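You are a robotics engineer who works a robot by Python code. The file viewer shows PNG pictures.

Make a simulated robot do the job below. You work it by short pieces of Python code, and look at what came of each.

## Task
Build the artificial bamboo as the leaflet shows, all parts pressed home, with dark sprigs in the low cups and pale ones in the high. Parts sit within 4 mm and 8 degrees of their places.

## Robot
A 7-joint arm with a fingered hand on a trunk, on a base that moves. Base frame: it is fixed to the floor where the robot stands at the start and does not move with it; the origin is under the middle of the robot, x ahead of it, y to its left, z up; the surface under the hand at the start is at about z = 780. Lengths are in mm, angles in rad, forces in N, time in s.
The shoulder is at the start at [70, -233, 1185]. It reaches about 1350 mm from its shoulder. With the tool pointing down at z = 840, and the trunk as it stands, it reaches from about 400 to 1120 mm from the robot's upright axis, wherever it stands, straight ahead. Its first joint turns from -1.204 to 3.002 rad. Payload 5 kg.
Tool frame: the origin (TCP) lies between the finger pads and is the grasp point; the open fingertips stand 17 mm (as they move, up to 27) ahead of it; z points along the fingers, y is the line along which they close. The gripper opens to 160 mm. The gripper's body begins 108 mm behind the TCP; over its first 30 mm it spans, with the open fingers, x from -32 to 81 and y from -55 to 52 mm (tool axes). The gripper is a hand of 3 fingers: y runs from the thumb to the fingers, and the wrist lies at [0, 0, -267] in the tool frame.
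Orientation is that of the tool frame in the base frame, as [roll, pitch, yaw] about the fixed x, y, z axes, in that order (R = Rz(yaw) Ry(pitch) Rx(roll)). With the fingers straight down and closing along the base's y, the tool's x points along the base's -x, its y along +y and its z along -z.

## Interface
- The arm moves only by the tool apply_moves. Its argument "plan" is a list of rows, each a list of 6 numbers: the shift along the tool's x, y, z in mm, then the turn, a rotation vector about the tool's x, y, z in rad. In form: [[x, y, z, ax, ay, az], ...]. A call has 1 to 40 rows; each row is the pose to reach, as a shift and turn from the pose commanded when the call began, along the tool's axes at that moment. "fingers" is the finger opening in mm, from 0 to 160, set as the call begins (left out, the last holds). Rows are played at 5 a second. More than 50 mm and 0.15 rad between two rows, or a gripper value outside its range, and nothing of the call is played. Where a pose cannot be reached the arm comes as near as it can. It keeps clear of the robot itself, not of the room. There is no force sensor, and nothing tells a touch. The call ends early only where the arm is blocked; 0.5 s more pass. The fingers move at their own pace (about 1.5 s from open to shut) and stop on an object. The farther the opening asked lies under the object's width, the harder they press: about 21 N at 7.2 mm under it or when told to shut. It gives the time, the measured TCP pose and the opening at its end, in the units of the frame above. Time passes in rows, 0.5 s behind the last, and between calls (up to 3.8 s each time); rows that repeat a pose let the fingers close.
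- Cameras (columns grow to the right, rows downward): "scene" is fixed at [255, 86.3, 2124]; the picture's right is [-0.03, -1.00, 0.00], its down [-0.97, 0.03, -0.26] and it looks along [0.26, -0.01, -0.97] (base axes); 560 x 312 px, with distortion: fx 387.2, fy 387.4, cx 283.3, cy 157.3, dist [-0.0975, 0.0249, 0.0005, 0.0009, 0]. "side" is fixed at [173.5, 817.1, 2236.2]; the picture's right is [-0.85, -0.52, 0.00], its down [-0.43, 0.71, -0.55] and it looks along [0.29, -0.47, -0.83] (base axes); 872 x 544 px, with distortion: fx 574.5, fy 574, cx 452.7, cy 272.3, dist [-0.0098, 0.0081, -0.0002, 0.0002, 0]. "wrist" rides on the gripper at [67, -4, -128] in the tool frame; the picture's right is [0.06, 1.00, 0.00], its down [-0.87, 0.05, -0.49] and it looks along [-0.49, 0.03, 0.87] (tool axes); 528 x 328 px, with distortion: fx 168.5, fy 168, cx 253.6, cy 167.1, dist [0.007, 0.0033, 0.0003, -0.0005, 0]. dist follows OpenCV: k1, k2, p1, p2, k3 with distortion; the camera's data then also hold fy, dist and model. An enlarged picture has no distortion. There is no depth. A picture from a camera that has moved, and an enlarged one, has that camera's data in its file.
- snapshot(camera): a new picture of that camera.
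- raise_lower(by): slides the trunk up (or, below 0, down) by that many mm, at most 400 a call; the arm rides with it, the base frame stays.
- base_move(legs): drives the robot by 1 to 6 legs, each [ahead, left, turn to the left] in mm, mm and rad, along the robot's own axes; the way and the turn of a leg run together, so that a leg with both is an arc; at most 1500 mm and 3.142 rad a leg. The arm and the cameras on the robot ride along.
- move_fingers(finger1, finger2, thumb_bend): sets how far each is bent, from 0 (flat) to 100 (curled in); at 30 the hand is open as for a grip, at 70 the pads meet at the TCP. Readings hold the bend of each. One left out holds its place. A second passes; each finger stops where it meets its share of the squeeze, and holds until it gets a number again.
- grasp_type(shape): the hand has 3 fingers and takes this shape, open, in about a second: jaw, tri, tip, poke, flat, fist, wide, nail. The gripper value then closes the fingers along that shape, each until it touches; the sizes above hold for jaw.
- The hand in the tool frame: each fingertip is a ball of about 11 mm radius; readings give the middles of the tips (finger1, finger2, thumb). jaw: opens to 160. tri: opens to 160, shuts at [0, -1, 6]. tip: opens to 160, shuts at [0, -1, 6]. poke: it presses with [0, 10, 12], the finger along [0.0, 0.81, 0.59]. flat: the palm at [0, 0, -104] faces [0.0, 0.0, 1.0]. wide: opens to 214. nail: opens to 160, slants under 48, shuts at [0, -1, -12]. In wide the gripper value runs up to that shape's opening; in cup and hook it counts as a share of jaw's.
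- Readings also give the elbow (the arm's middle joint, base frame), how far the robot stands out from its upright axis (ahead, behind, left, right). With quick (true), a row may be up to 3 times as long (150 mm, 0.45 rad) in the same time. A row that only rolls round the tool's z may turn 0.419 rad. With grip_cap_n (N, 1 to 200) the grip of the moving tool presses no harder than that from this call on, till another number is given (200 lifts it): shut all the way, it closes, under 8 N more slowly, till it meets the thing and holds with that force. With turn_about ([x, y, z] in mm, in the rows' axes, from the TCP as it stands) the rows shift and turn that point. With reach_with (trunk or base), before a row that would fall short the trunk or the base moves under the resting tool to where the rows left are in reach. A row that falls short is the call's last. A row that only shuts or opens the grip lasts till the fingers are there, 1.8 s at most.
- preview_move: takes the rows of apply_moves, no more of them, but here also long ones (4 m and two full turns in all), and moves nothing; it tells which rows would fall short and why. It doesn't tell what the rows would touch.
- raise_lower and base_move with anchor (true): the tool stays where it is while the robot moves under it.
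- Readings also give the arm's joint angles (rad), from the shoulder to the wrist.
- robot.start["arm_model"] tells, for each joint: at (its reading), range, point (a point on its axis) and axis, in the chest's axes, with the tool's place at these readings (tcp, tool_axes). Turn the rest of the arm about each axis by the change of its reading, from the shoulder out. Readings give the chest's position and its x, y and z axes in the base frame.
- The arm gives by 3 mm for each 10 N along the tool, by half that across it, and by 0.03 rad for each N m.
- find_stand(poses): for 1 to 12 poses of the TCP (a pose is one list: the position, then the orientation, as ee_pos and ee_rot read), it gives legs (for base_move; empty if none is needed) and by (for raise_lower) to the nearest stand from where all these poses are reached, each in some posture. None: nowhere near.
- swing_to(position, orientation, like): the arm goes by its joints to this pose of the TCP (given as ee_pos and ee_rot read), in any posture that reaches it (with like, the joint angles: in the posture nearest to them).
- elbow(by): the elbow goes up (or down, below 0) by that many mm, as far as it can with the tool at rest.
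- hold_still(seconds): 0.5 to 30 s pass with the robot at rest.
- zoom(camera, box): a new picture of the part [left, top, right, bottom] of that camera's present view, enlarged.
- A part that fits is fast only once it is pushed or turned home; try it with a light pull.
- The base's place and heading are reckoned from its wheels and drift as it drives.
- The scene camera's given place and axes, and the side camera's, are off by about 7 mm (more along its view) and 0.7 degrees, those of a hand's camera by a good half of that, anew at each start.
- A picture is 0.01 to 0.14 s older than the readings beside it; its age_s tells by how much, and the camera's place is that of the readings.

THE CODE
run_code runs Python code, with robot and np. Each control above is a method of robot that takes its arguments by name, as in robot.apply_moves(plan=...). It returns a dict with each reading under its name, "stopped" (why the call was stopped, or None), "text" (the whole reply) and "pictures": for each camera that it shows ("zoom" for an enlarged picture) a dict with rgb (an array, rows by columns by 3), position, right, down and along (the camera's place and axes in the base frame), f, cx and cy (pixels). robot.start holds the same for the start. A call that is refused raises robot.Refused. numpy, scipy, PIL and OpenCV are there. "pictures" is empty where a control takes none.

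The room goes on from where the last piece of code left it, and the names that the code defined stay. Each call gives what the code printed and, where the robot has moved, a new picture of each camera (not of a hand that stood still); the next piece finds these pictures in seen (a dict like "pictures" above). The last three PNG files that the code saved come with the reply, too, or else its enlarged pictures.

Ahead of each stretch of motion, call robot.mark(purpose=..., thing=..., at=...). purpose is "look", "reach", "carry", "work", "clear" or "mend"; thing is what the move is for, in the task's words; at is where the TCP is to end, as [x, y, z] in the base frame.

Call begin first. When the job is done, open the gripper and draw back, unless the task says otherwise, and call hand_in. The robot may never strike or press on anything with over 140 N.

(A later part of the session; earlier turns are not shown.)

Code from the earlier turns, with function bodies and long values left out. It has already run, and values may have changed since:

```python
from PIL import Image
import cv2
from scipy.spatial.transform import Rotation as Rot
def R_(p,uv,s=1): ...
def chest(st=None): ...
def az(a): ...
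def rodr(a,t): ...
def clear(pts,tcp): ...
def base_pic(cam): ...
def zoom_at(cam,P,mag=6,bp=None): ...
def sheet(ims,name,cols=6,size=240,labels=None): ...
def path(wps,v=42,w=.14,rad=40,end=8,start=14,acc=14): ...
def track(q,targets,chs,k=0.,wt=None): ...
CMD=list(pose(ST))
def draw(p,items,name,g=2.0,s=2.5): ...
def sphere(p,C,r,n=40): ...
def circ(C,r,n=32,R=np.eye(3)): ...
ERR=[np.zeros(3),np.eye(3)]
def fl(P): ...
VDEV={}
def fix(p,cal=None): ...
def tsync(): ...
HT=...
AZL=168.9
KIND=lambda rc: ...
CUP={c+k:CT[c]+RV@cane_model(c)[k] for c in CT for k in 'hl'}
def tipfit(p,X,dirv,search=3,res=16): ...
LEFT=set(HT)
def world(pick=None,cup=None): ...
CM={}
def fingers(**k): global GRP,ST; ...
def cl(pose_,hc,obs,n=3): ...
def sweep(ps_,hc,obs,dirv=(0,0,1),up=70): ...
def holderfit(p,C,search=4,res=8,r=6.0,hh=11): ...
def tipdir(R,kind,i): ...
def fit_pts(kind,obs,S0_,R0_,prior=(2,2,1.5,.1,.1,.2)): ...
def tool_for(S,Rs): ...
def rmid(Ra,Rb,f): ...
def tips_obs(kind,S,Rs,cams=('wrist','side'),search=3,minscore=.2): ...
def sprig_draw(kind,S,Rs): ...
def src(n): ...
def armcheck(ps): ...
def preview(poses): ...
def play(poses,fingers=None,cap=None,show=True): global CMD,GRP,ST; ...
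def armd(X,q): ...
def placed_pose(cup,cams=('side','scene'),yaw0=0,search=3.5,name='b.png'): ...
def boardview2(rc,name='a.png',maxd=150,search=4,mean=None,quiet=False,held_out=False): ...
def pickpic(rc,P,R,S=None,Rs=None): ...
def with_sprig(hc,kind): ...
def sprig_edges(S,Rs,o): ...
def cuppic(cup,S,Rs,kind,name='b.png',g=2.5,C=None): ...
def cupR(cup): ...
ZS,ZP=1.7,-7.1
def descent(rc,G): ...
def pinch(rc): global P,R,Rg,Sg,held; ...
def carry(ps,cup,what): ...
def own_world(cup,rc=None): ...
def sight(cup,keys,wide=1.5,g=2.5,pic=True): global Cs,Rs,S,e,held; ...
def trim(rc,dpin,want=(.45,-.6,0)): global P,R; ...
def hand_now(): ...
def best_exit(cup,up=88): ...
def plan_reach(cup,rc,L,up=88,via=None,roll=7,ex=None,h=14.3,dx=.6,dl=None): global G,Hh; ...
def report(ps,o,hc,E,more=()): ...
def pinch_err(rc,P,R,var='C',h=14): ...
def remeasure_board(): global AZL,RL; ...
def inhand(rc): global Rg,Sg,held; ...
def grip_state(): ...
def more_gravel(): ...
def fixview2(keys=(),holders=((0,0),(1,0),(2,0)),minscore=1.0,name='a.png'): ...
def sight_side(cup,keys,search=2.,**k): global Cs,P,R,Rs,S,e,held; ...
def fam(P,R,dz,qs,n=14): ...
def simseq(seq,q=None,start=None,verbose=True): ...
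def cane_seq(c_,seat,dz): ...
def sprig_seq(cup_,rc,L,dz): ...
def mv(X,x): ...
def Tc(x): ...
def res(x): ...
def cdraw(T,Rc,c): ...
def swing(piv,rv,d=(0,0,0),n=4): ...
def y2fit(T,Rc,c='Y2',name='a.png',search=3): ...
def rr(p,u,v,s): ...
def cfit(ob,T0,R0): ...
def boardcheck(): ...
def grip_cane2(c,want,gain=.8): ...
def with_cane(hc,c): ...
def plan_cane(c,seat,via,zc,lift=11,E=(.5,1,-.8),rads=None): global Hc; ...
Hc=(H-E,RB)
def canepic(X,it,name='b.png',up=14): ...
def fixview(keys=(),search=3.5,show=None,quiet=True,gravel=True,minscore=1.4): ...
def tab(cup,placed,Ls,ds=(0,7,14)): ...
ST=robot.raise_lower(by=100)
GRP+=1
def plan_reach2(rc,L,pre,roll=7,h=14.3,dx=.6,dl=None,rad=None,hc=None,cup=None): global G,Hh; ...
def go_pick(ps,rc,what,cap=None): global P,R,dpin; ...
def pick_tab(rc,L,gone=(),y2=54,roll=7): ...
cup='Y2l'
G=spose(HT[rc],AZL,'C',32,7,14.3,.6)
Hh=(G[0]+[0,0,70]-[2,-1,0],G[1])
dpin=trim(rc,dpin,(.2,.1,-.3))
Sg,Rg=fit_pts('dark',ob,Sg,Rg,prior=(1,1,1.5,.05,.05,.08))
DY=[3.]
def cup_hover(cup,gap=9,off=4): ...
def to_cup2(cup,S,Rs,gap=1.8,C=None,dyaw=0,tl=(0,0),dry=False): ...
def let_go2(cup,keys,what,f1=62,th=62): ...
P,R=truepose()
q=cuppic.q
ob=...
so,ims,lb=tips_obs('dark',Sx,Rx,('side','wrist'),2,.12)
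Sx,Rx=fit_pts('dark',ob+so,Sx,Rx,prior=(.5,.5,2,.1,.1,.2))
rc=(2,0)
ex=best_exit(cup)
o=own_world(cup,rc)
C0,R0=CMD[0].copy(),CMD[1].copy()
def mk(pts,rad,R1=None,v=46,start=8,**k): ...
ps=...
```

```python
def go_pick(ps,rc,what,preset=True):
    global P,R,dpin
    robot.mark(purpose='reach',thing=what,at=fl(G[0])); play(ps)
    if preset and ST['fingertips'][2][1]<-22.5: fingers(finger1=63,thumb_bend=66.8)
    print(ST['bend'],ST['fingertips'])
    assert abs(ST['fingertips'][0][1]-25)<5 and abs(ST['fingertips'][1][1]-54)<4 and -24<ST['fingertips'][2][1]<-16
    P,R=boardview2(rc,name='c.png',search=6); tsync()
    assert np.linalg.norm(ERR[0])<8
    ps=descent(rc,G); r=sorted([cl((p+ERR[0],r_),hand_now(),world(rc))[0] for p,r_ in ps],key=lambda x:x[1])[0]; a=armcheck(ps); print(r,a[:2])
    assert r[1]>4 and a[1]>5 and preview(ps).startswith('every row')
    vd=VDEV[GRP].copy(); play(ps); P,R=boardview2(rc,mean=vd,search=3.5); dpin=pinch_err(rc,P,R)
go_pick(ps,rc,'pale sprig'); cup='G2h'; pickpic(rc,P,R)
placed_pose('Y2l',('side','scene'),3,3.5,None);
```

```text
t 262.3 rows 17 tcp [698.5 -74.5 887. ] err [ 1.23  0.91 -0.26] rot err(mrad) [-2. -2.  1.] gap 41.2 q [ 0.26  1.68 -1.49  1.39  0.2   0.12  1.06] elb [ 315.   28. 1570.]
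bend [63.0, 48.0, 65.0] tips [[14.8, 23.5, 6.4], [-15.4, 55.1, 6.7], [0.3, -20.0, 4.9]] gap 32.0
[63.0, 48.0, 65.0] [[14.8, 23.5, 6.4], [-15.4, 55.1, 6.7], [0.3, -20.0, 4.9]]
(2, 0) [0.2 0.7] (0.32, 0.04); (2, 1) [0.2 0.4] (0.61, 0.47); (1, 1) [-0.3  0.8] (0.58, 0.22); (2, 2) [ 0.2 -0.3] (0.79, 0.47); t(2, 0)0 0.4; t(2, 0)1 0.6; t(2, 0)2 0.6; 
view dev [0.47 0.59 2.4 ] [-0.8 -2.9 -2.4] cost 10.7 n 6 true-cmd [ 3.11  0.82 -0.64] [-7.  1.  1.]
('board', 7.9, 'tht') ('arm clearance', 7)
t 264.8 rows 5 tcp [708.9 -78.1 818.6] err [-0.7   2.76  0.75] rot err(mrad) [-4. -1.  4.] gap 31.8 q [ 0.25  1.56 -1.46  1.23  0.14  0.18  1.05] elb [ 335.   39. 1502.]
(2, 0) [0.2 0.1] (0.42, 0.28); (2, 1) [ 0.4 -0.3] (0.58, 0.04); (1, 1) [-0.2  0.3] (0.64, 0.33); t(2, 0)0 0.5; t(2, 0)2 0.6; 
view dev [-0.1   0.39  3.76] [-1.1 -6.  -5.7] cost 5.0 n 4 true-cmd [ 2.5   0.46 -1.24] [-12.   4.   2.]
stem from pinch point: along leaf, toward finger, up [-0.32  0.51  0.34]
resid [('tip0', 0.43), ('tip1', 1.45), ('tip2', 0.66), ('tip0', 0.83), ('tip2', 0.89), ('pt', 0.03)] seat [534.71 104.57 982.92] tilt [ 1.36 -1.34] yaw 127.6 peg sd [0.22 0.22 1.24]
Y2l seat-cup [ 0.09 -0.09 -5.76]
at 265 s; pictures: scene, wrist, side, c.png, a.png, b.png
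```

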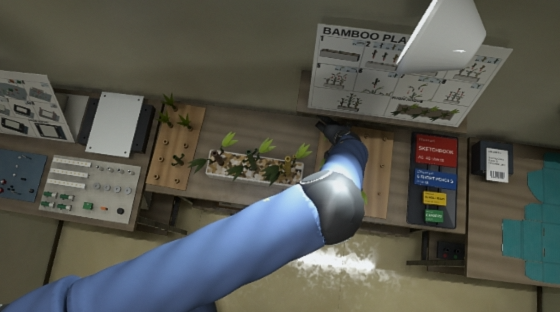

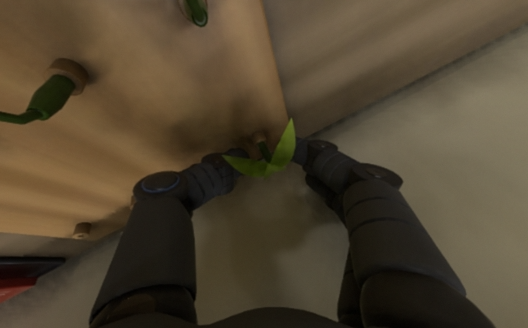

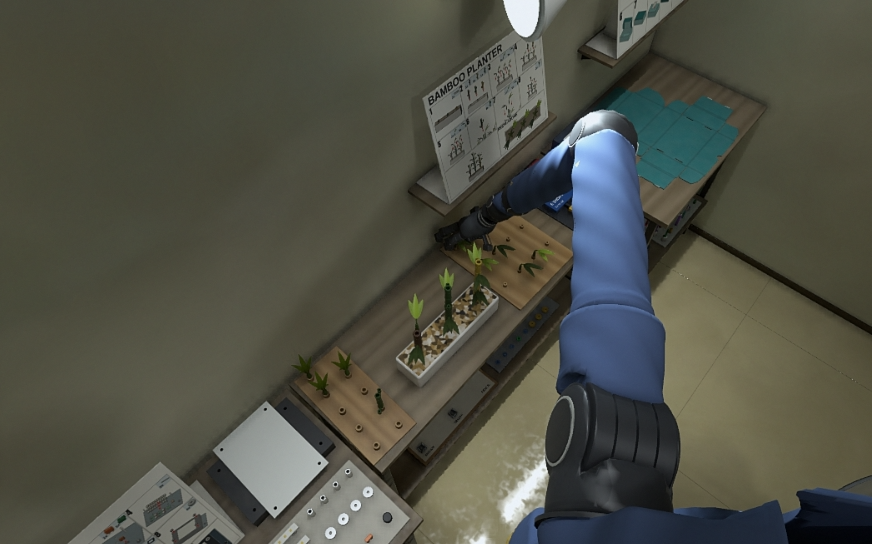

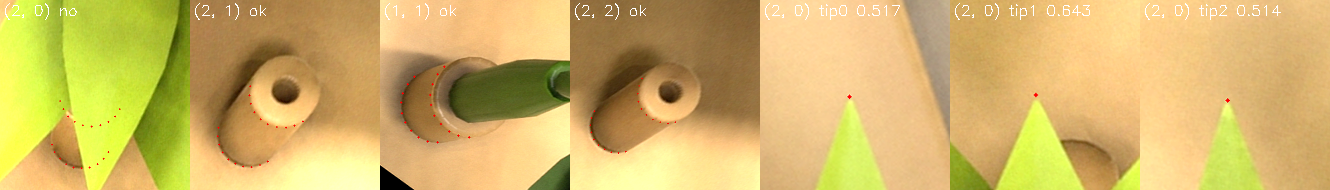

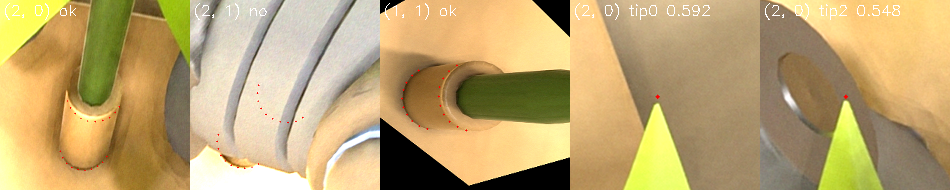

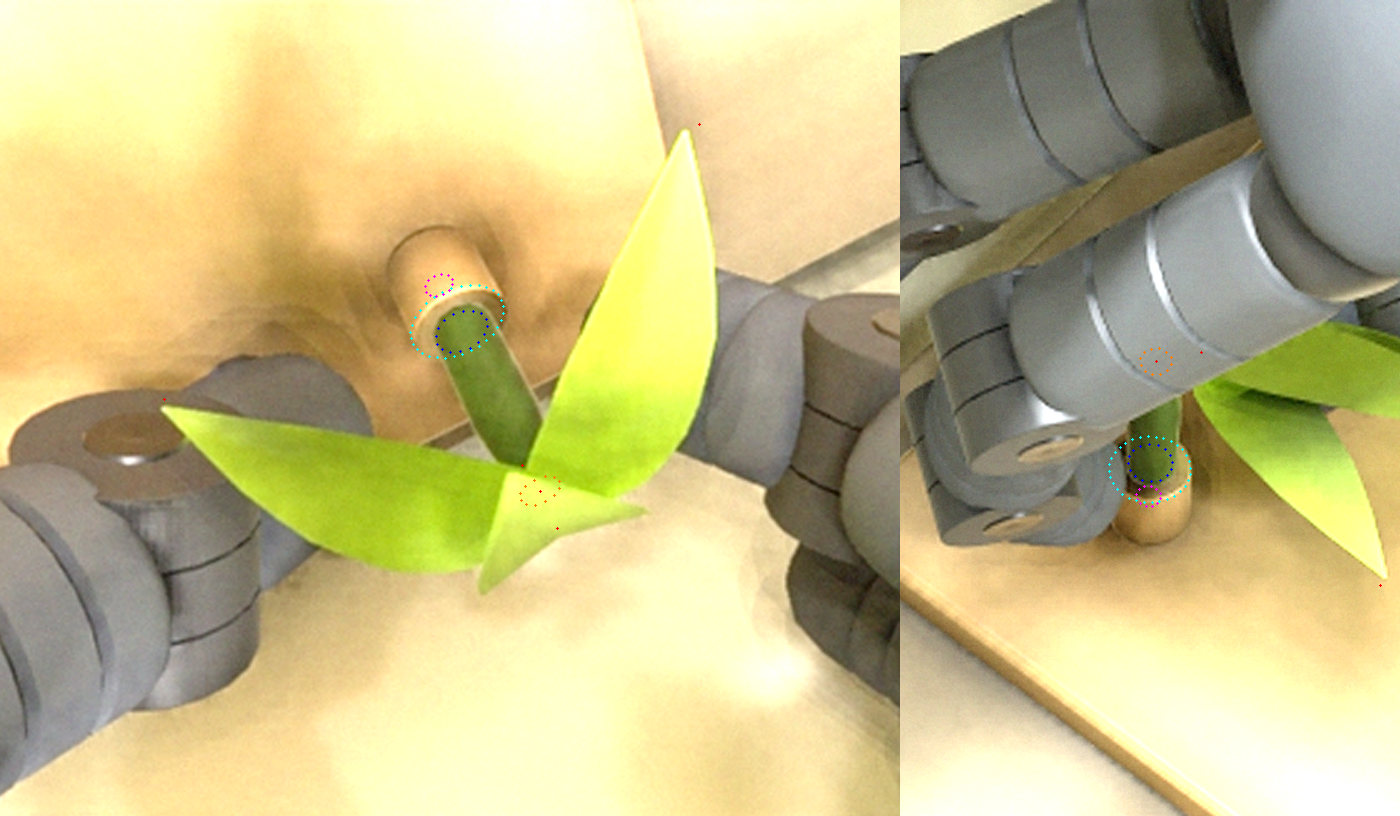

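```python
dpin=trim(rc,dpin,(0.1,0.0,0.))
d_=dpin*[1,-1,1]
if -.8<d_[0]<.9 and -1<d_[1]<.7 and -1.2<d_[2]<.8: pinch(rc)
```

```text
t 265.0 rows 1 tcp [709.  -78.1 818.7] err [-1.06  2.38  0.54] rot err(mrad) [-4. -1.  4.] gap 31.8 q [ 0.25  1.56 -1.46  1.23  0.14  0.18  1.05] elb [ 335.   39. 1502.]
view dev [0.38 0.35 3.33] [-1.2 -5.8 -8. ] cost 2.1 n 3 true-cmd [ 2.04  0.49 -1.06] [-14.   4.   3.]
stem from pinch point: along leaf, toward finger, up [-0.41  0.12 -0.13]
bend [68.0, 48.0, 73.0] tips [[15.1, 16.8, 3.2], [-15.4, 55.1, 6.7], [-0.4, -1.7, 1.2]] gap 8.5
view dev [-1.89  0.78  1.12] [-1.1 -6.3 -8.2] cost 0.8 n 1 true-cmd [ 0.39 -1.23 -1.66] [-14.   7.   4.]
mask seed [10.6 -2.4  2.9] -3.4
resid [('tip0', 0.03), ('tip2', 0.05), ('pt', 0.04)] seat [712.84 -71.94 798.  ] tilt [1.96 3.36] yaw -179.4 peg sd [0.31 0.32 0.55]
held [11.06  2.81 17.7 ] roll 11.9
pinch line ahead of stem 2.9 height 16.4 tips in sprig axes [  2.71 -11.97  16.48] [ 3.17 12.24 16.25]
at 267 s; pictures: scene, wrist, side, a.png, b.png
```

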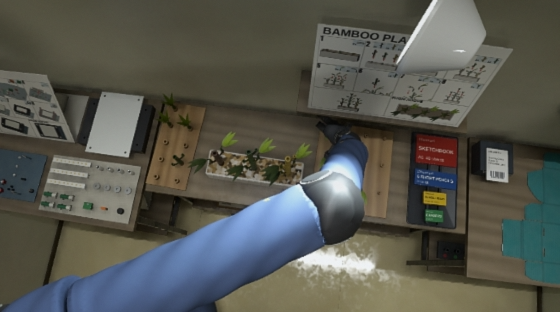

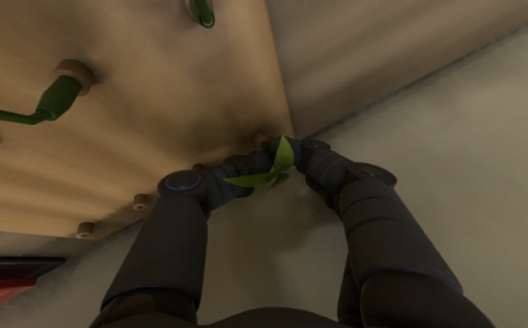

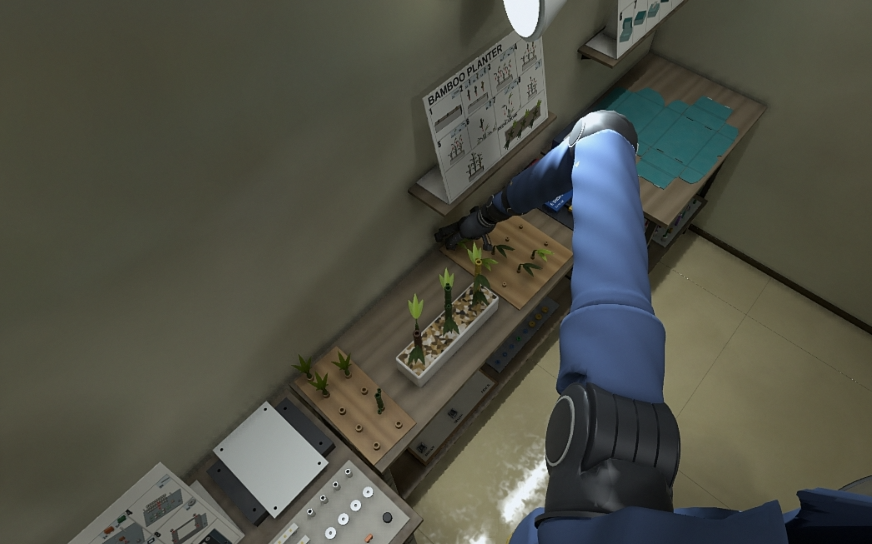

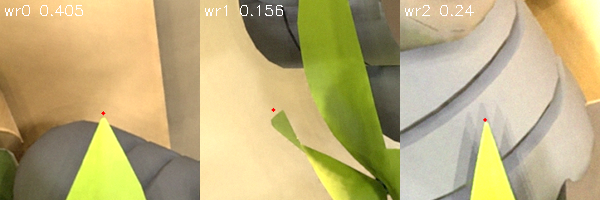

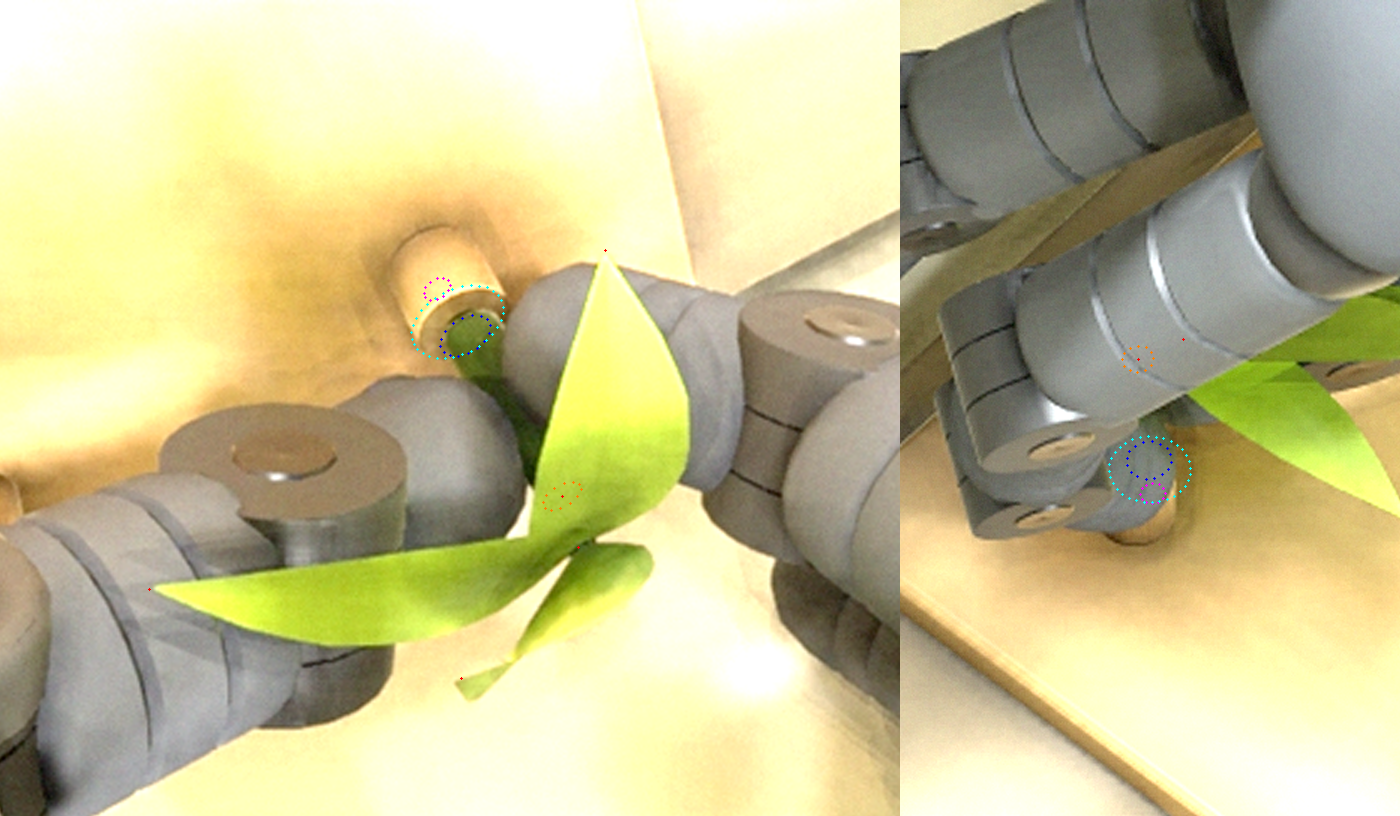

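```python
bw=base_pic('wrist'); ims=[];lb=[]; ob=[]
for k in [(2,0),(1,1),(2,1),(2,2),(2,3),(1,0)]:
    p=zoom_at('wrist',HT[k],6,bw)
    if p is None: continue
    Q,uv,v=holderfit(p,HT[k],3); ims.append(v); lb.append(f'{k}'); print(k,Q-HT[k],holderfit.last); ob.append((k,p,uv,HT[k],.2,holderfit.last))
sheet(ims,'a.png',5,280,lb)
z=zoom_at('side',HT[rc]+[-12,0,22],14); tips=[P+R@np.array(t_) for t_ in ST['fingertips']]
draw(z,sprig_draw('pale',Sg,Rg)+[(circ(HT[rc],6),(0,255,255)),(circ(HT[rc]-[0,0,11],6),(0,255,255))]+[(sphere(z,t_,9),(0,255,0)) for t_ in tips],'b.png',4,1.6)
z=zoom_at('wrist',HT[rc]+[0,0,12],6); draw(z,sprig_draw('pale',Sg,Rg)+[(sphere(z,t_,9),(0,255,0)) for t_ in tips]+[(sprig_edges(Sg,Rg,fix(z)['position'])[0],(255,0,0))],'c.png',4,2.5);
```

```text
(2, 0) [0.1 0.7 0. ] (0.21, 0.33)
(1, 1) [0.  0.1 0. ] (0.61, 0.28)
(2, 1) [ 0.6 -0.3  0. ] (0.6, -0.03)
(2, 2) [ 1.1 -1.6  0. ] (0.87, 0.09)
(2, 3) [ 1.7 -3.   0. ] (0.46, -0.03)
(1, 0) [ 2.3 -3.   0. ] (-0.02, 0.2)
at 267 s; pictures: a.png, b.png, c.png
```

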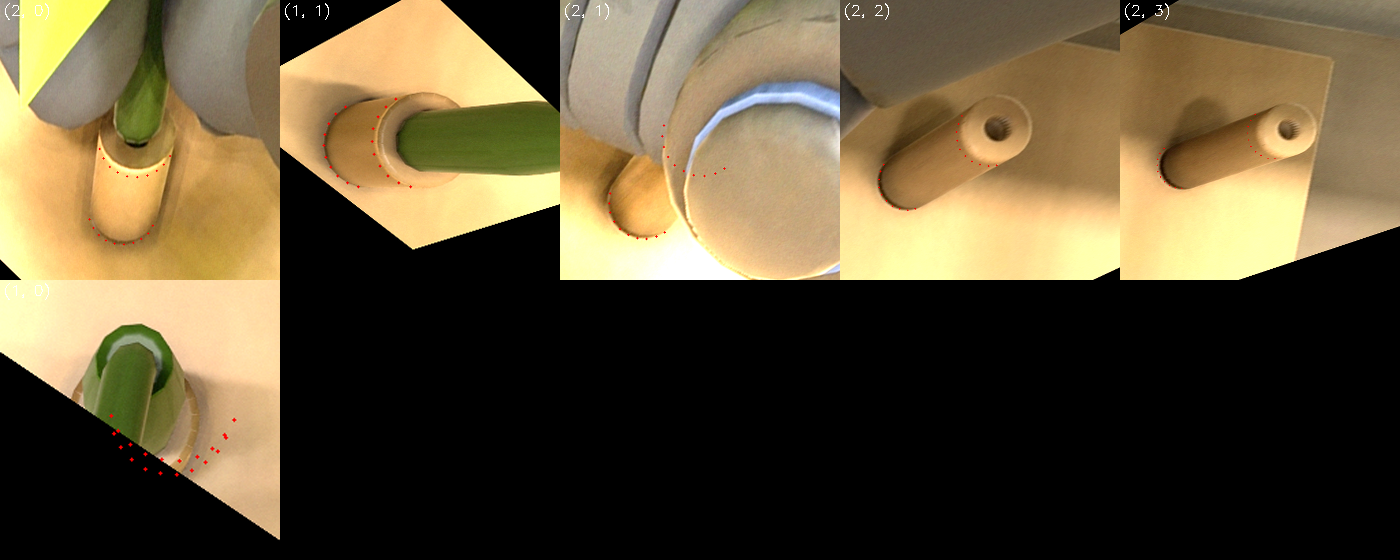

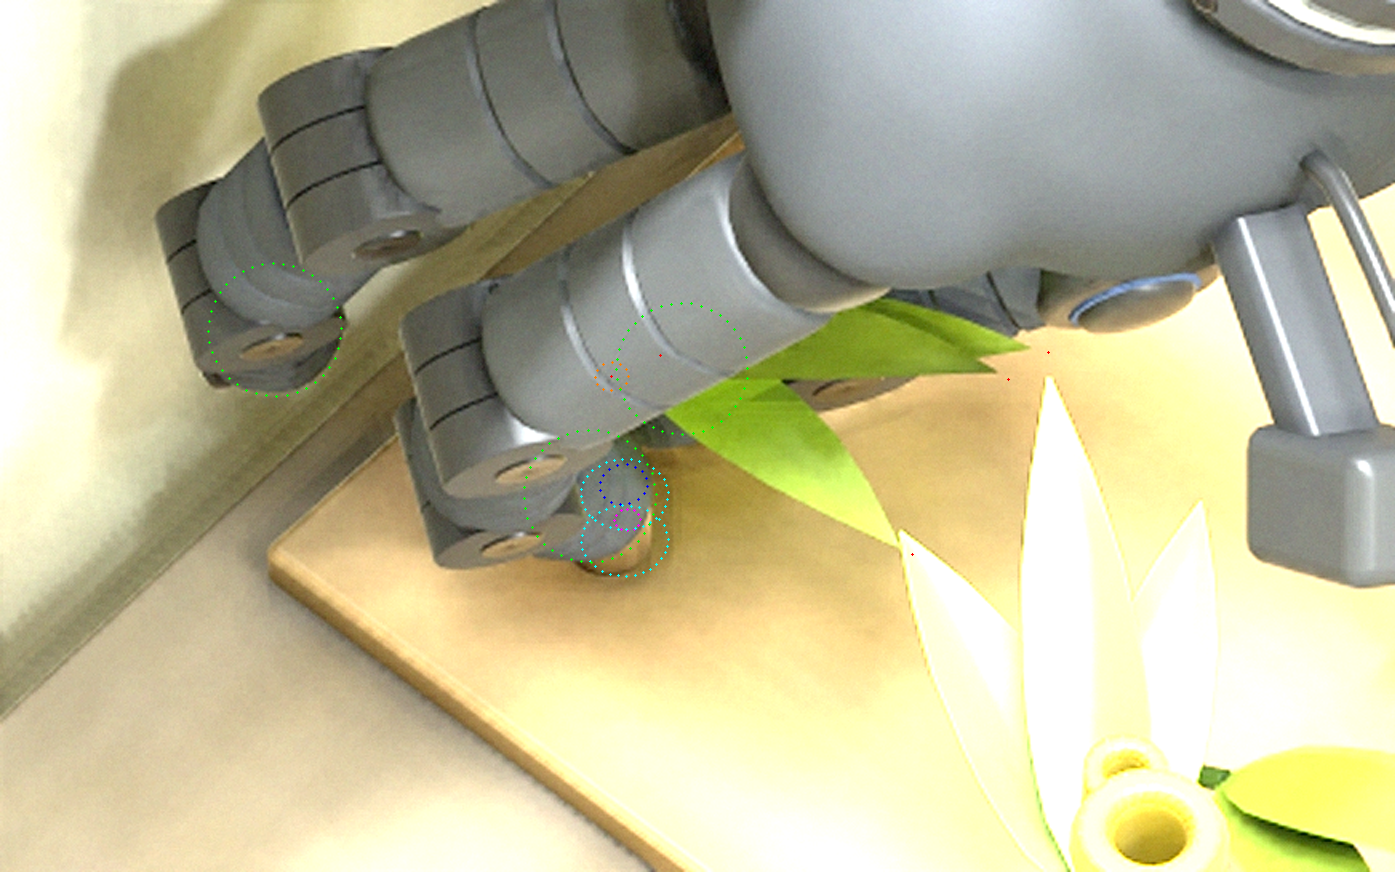

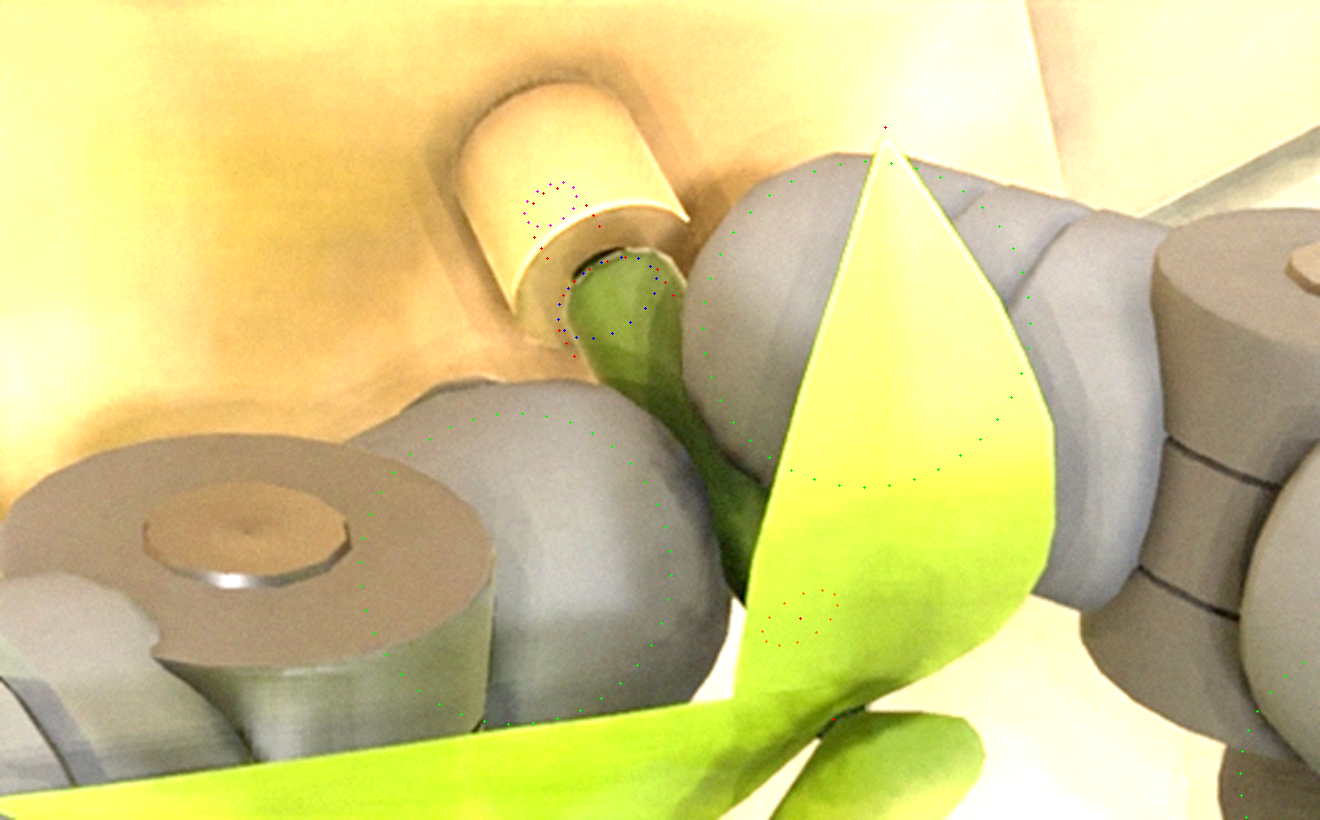

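```python
def tipspx(kind,S,Rs):
    out=[]
    for i in (0,2):
        X=S+Rs@CM[kind][f'tip{i}']; p=zoom_at('wrist',X,6); Q,uv,v=tipfit(p,X,tipdir(Rs,kind,i),2); out.append(Q)
    return np.array(out)
A0=tipspx('pale',Sg,Rg); vd=VDEV[GRP].copy(); box=[220,110,320,190]; im0=robot.zoom(camera='wrist',box=box)['pictures']['zoom']['rgb']
ST=robot.hold_still(seconds=1.5); GRP+=1; VDEV[GRP]=vd; print(ST['fingertips'])
A1=tipspx('pale',Sg,Rg); print(A1-A0); im1=robot.zoom(camera='wrist',box=box)['pictures']['zoom']['rgb']
g=lambda a:np.clip(a.astype(float).mean(2)*3.5,0,255)
Image.fromarray(cv2.resize(np.dstack([g(im0),g(im1),g(im1)]).astype(np.uint8),None,fx=2.2,fy=2.2)).save('a.png')
```

```text
[[15.1, 16.8, 3.2], [-15.4, 55.1, 6.7], [-0.4, -1.7, 1.2]]
[[-0.04  0.17 -0.05]
 [ 0.   -0.   -0.  ]]
at 268 s; pictures: scene, wrist, side, a.png
```

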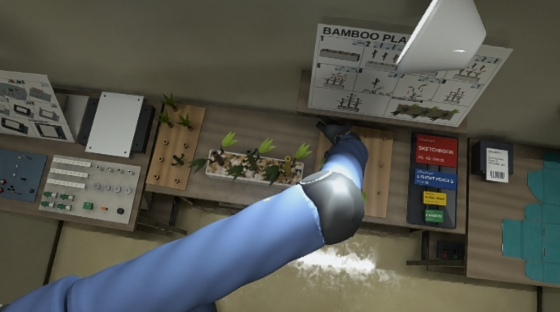

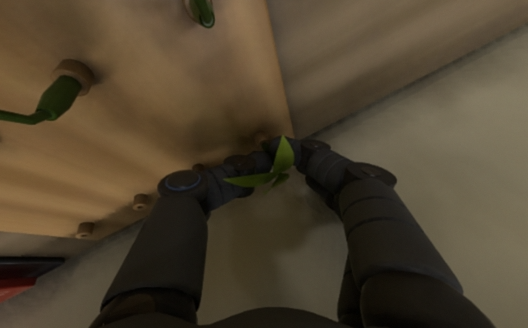

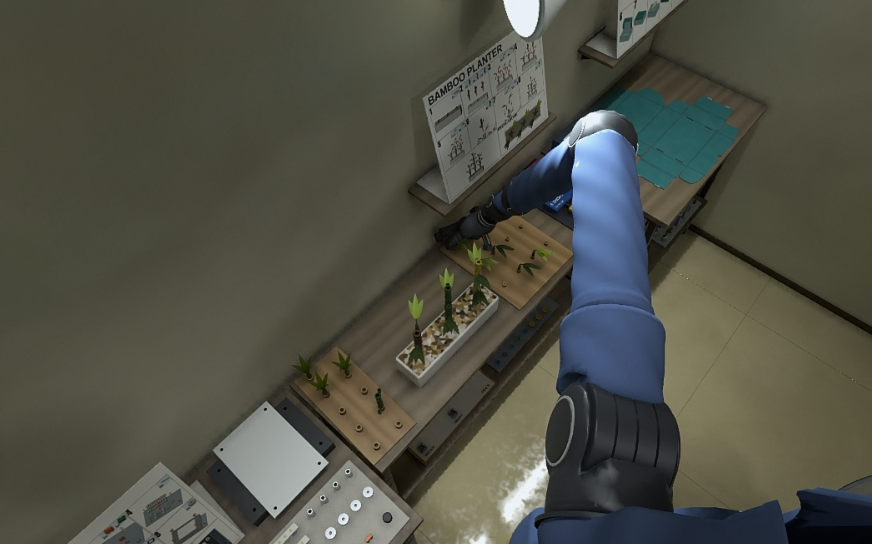

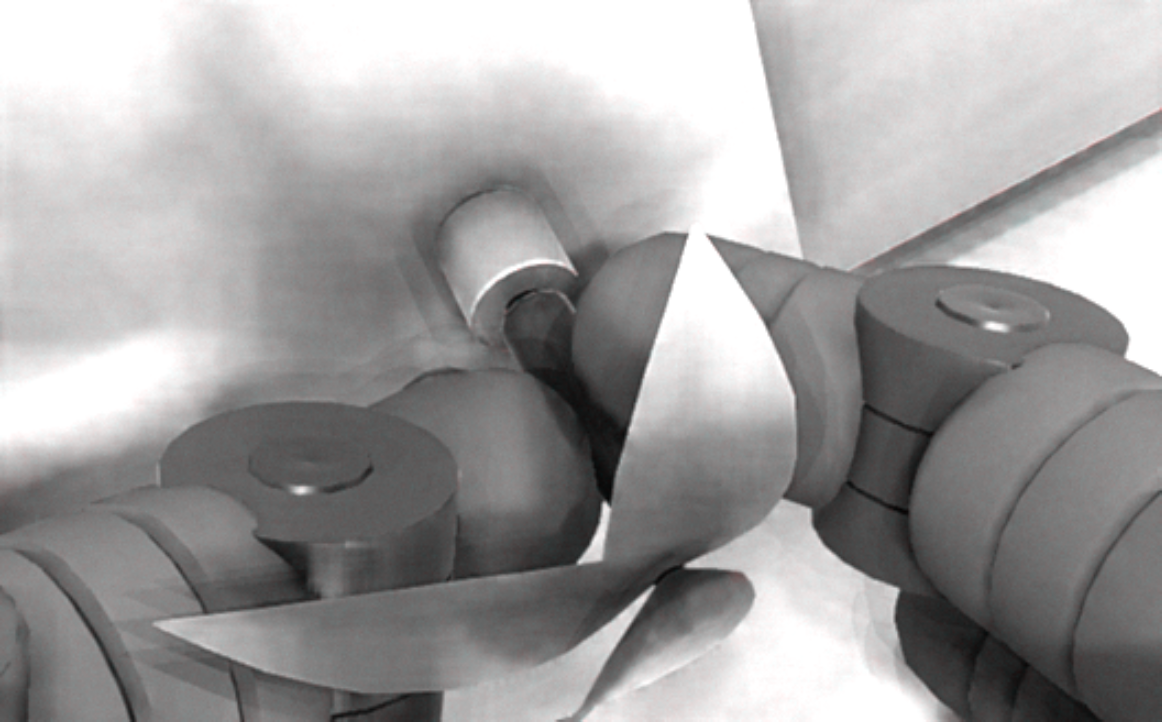

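```python
def plan_carry2(rc,cup,pts,rad,gap=9,off=4,E=(1.5,-.5,-.5),top=30,dvtop=None,v=46):
    global Hc
    kind=KIND(rc); LEFT.discard(rc); C0=CMD[0].copy(); R0=CMD[1].copy(); ax=Rg[:,2]*.5+np.array([0,0,.5]); E=np.array(E,float)
    Hc=cup_hover(cup,gap,off); Hc=(Hc[0]-E,Hc[1])
    wps=[(C0+20*ax,R0)]+[(np.array(p,float),rmid(R0,Hc[1],f) if not isinstance(f,np.ndarray) else f) for p,f in pts]+[(Hc[0]+[0,0,top]+(4*cupR(cup)[:,0] if dvtop is None else np.array(dvtop)),Hc[1]),Hc]
    ps=path(wps,rad=[6]+list(rad)+[min(top*.5,20)],v=v,start=8,end=6,acc=12)
    o=world(None,cup); report(ps,o,with_sprig(hand_now(),kind),E)
    T_=tool_for(CUP[cup]-[0,0,ZS],rodr([0,0,1],np.radians(DY[0]))@cupR(cup)); print('at the seat',sweep(T_,hand_now(),o,up=21),'lean',np.degrees(np.arccos(-T_[1][2,2])).round(1),'arm',armd((T_[0]-[0,0,6],T_[1]),track(ST['joint angles'],ps,chest(ST))[-1][0]))
    return ps
DY[0]=0; C0=CMD[0].copy(); R0=CMD[1].copy(); Rl=rodr(np.cross([0,0,1.],az(AZL)),np.radians(3))@R0
ps=plan_carry2(rc,cup,[(C0+[0,0,58]+14*az(AZL),Rl),((640,-98,925),Rl),((540,-105,975),.05),((500,-10,1110),.35),((545,130,1125),.85)],[20,35,60,60,60],top=34)
print(Hc[0])
```

```text
26 rows [('board', (5.0, 'sprig', 0)), ('shelf', (9.5, 'f2t', 0)), ('G2', (15.4, 'sprig', 25)), ('Y1h', (35.0, 'cam', 2)), ((1, 0), (40.7, 'cam', 0)), ('G1h', (46.0, 'sprig', 25))]
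('arm clearance', 6, 22, 'q end', array([-0.88,  2.32, -0.75,  1.66,  0.38,  0.89, -0.39]), 'marg', 0.23)
every row is in reach
at the seat [('G2', 10.3, 'tht'), ('shelf', 14.6, 'cam'), ('Y2l', 33.8, 'f1')] lean 31.3 arm (10, 18)
[ 594.8   178.24 1060.97]
at 268 s; pictures: scene, wrist, side
```

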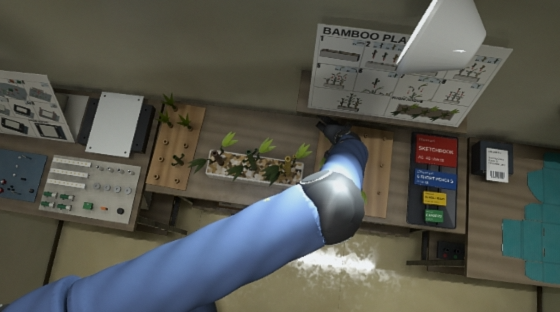

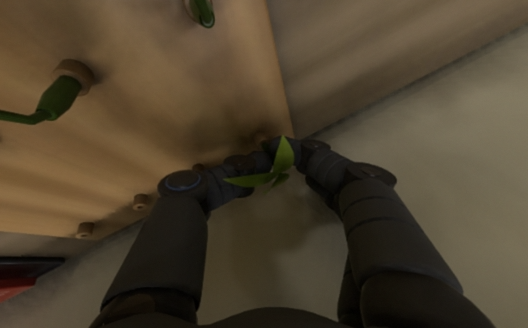

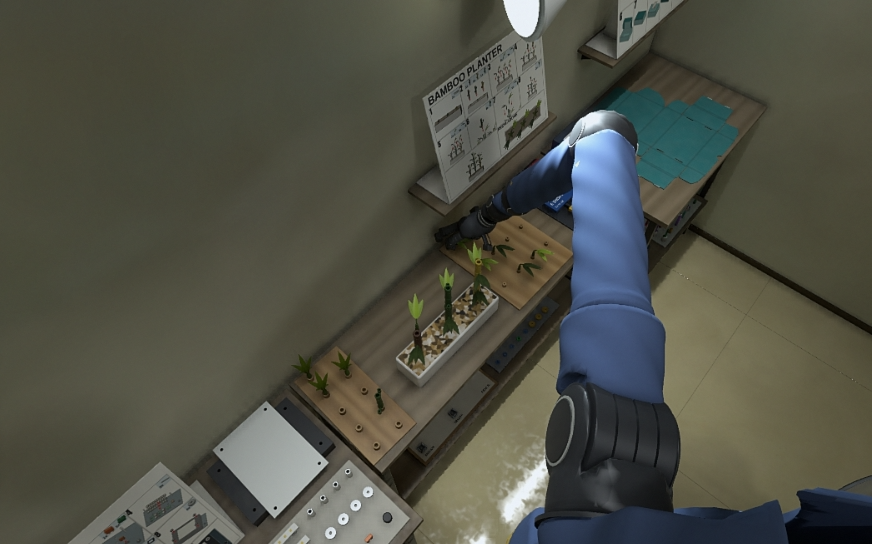

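```python
TL=[0,0]
def cup_R(cup): return rodr([0,0,1],np.radians(DY[0]))@cupR(cup)@Rot.from_rotvec(np.radians([TL[0],TL[1],0])).as_matrix()
def cup_hover(cup,gap=9,off=4):
    Rs=cup_R(cup); return tool_for(CUP[cup]+[0,0,gap]-Rs@[0,0,ZP]+off*cupR(cup)[:,0],Rs)
DY[0]=-2; TL[1]=-3
ps=plan_carry2(rc,cup,[(C0+[0,0,58]+14*az(AZL),Rl),((640,-98,925),Rl),((540,-105,975),.05),((500,-10,1110),.35),((540,135,1125),.85)],[20,35,60,60,60],top=34,off=3,dvtop=(-2,1,0))
o_=track(ST['joint angles'],ps,chest(ST)); print([round(float(clear(x[1][None],x[3])[0])) for x in o_])
```

```text
25 rows [('board', (5.2, 'sprig', 0)), ('shelf', (9.5, 'f2t', 0)), ('G2', (13.7, 'sprig', 23)), ('Y1h', (34.6, 'cam', 2)), ((1, 0), (40.8, 'cam', 0)), ('Y2l', (45.6, 'f1', 24))]
('arm clearance', 14, 1, 'q end', array([-0.85,  2.32, -0.77,  1.7 ,  0.34,  0.82, -0.39]), 'marg', 0.21)
every row is in reach
at the seat [('G2', 10.3, 'f1t'), ('shelf', 18.0, 'cam'), ('Y2l', 33.6, 'f1')] lean 31.3 arm (7, 18)
[19, 14, 25, 38, 49, 68, 90, 104, 108, 103, 94, 83, 72, 58, 47, 39, 36, 39, 48, 47, 29, 25, 24, 22, 22]
at 268 s; pictures: scene, wrist, side
```

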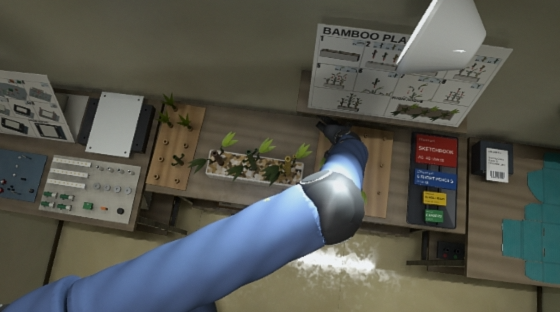

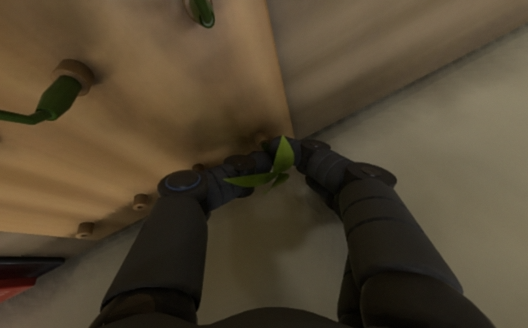

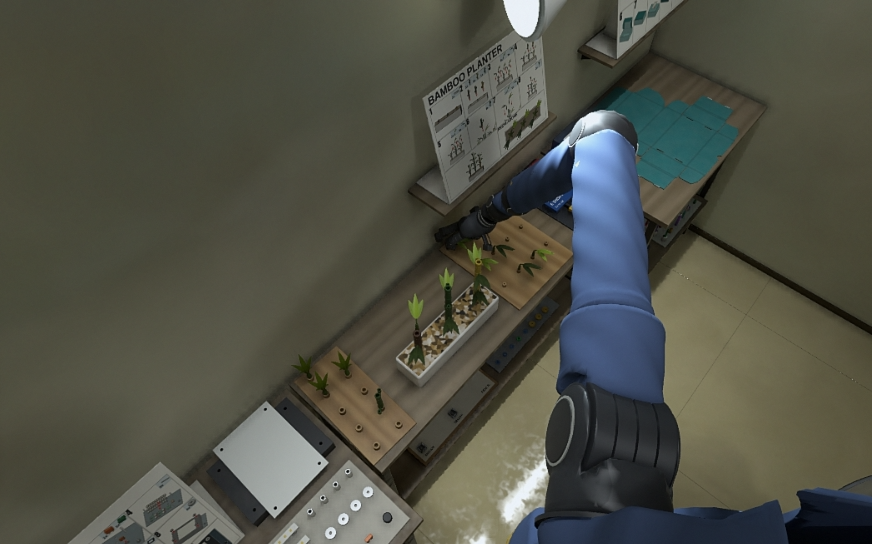

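```python
DY[0]=1.5
ps=plan_carry2(rc,cup,[(C0+[0,0,58]+14*az(AZL),Rl),((640,-98,925),Rl),((540,-105,975),.05),((500,-10,1110),.35),((540,135,1125),.85)],[20,35,60,60,60],top=34,off=3,dvtop=(-2,1,0))
a=armcheck(ps); assert a[1]>=12 and preview(ps).startswith('every row')
carry(ps,cup,'pale sprig')
sight(cup,['G2t','G2l','B1t','Y2t'],wide=5); grip_state(); print(armd((CMD[0],CMD[1]),np.array(ST['joint angles'])))
```

```text
26 rows [('board', (5.0, 'sprig', 0)), ('shelf', (9.5, 'f2t', 0)), ('G2', (13.7, 'sprig', 24)), ('Y1h', (34.8, 'cam', 2)), ((1, 0), (40.7, 'cam', 0)), ('Y2l', (45.8, 'f1', 25))]
('arm clearance', 14, 1, 'q end', array([-0.88,  2.35, -0.76,  1.7 ,  0.35,  0.82, -0.43]), 'marg', 0.19)
every row is in reach
at the seat [('G2', 10.1, 'tht'), ('shelf', 12.2, 'cam'), ('Y2l', 34.0, 'f1')] lean 31.3 arm (13, 18)
t 273.6 rows 26 tcp [ 593.2  182.4 1062.7] err [-0.19  1.99  1.6 ] rot err(mrad) [-2. -0.  3.] gap 7.8 q [-0.83  2.34 -0.76  1.72  0.29  0.82 -0.47] elb [ 543.  268. 1774.]
[67.0, 48.0, 74.0] [[14.5, 17.8, 2.7], [-15.4, 55.1, 6.7], [-0.1, 0.2, 0.2]]
view dev [-1.47 -0.48 -1.33] [ 2.1 -2.1 -1.7] cost 6.5 gravel 10 all 11 true [ 594.46  180.37 1062.21] true-cmd [ 1.07 -0.05  1.11] [-7. -2.  4.]
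cup seen [-0.55  1.15  0.  ] (0.69, 0.73, 3) -> [-0.2   0.47  0.8 ] rw.m -0.97
resid [('tip0', 0.02), ('tip2', 0.02)] seat [ 585.34  176.57 1044.24] tilt [-6.39 -0.65] yaw -55.7 peg sd [0.71 0.66 0.53]
tips [0.06, 0.06] edges [ 0.22  0.03  0.22  0.09  0.25  0.06 -0.44 -0.05 -0.26 -0.05 -0.19  0.1   0.01  0.04 -0.19  0.09  0.08  0.01  0.    0.03] tilt [-7.04 -0.11] yaw -55.8 peg sd [0.17 0.3  0.33]
held [10.74  1.11 18.11] changed [-0.32 -1.7   0.42] 6.1 deg; tip-cup [ 3.65 -1.92  8.98]
   side tip2 [-0.81  0.67 -0.72]
pinch line ahead of stem 2.2 height 18.6 tips in sprig axes [  2.08 -11.72  19.71] [ 2.31 11.18 17.57]
(26, 18)
at 274 s; pictures: scene, wrist, side, a.png, b.png
```

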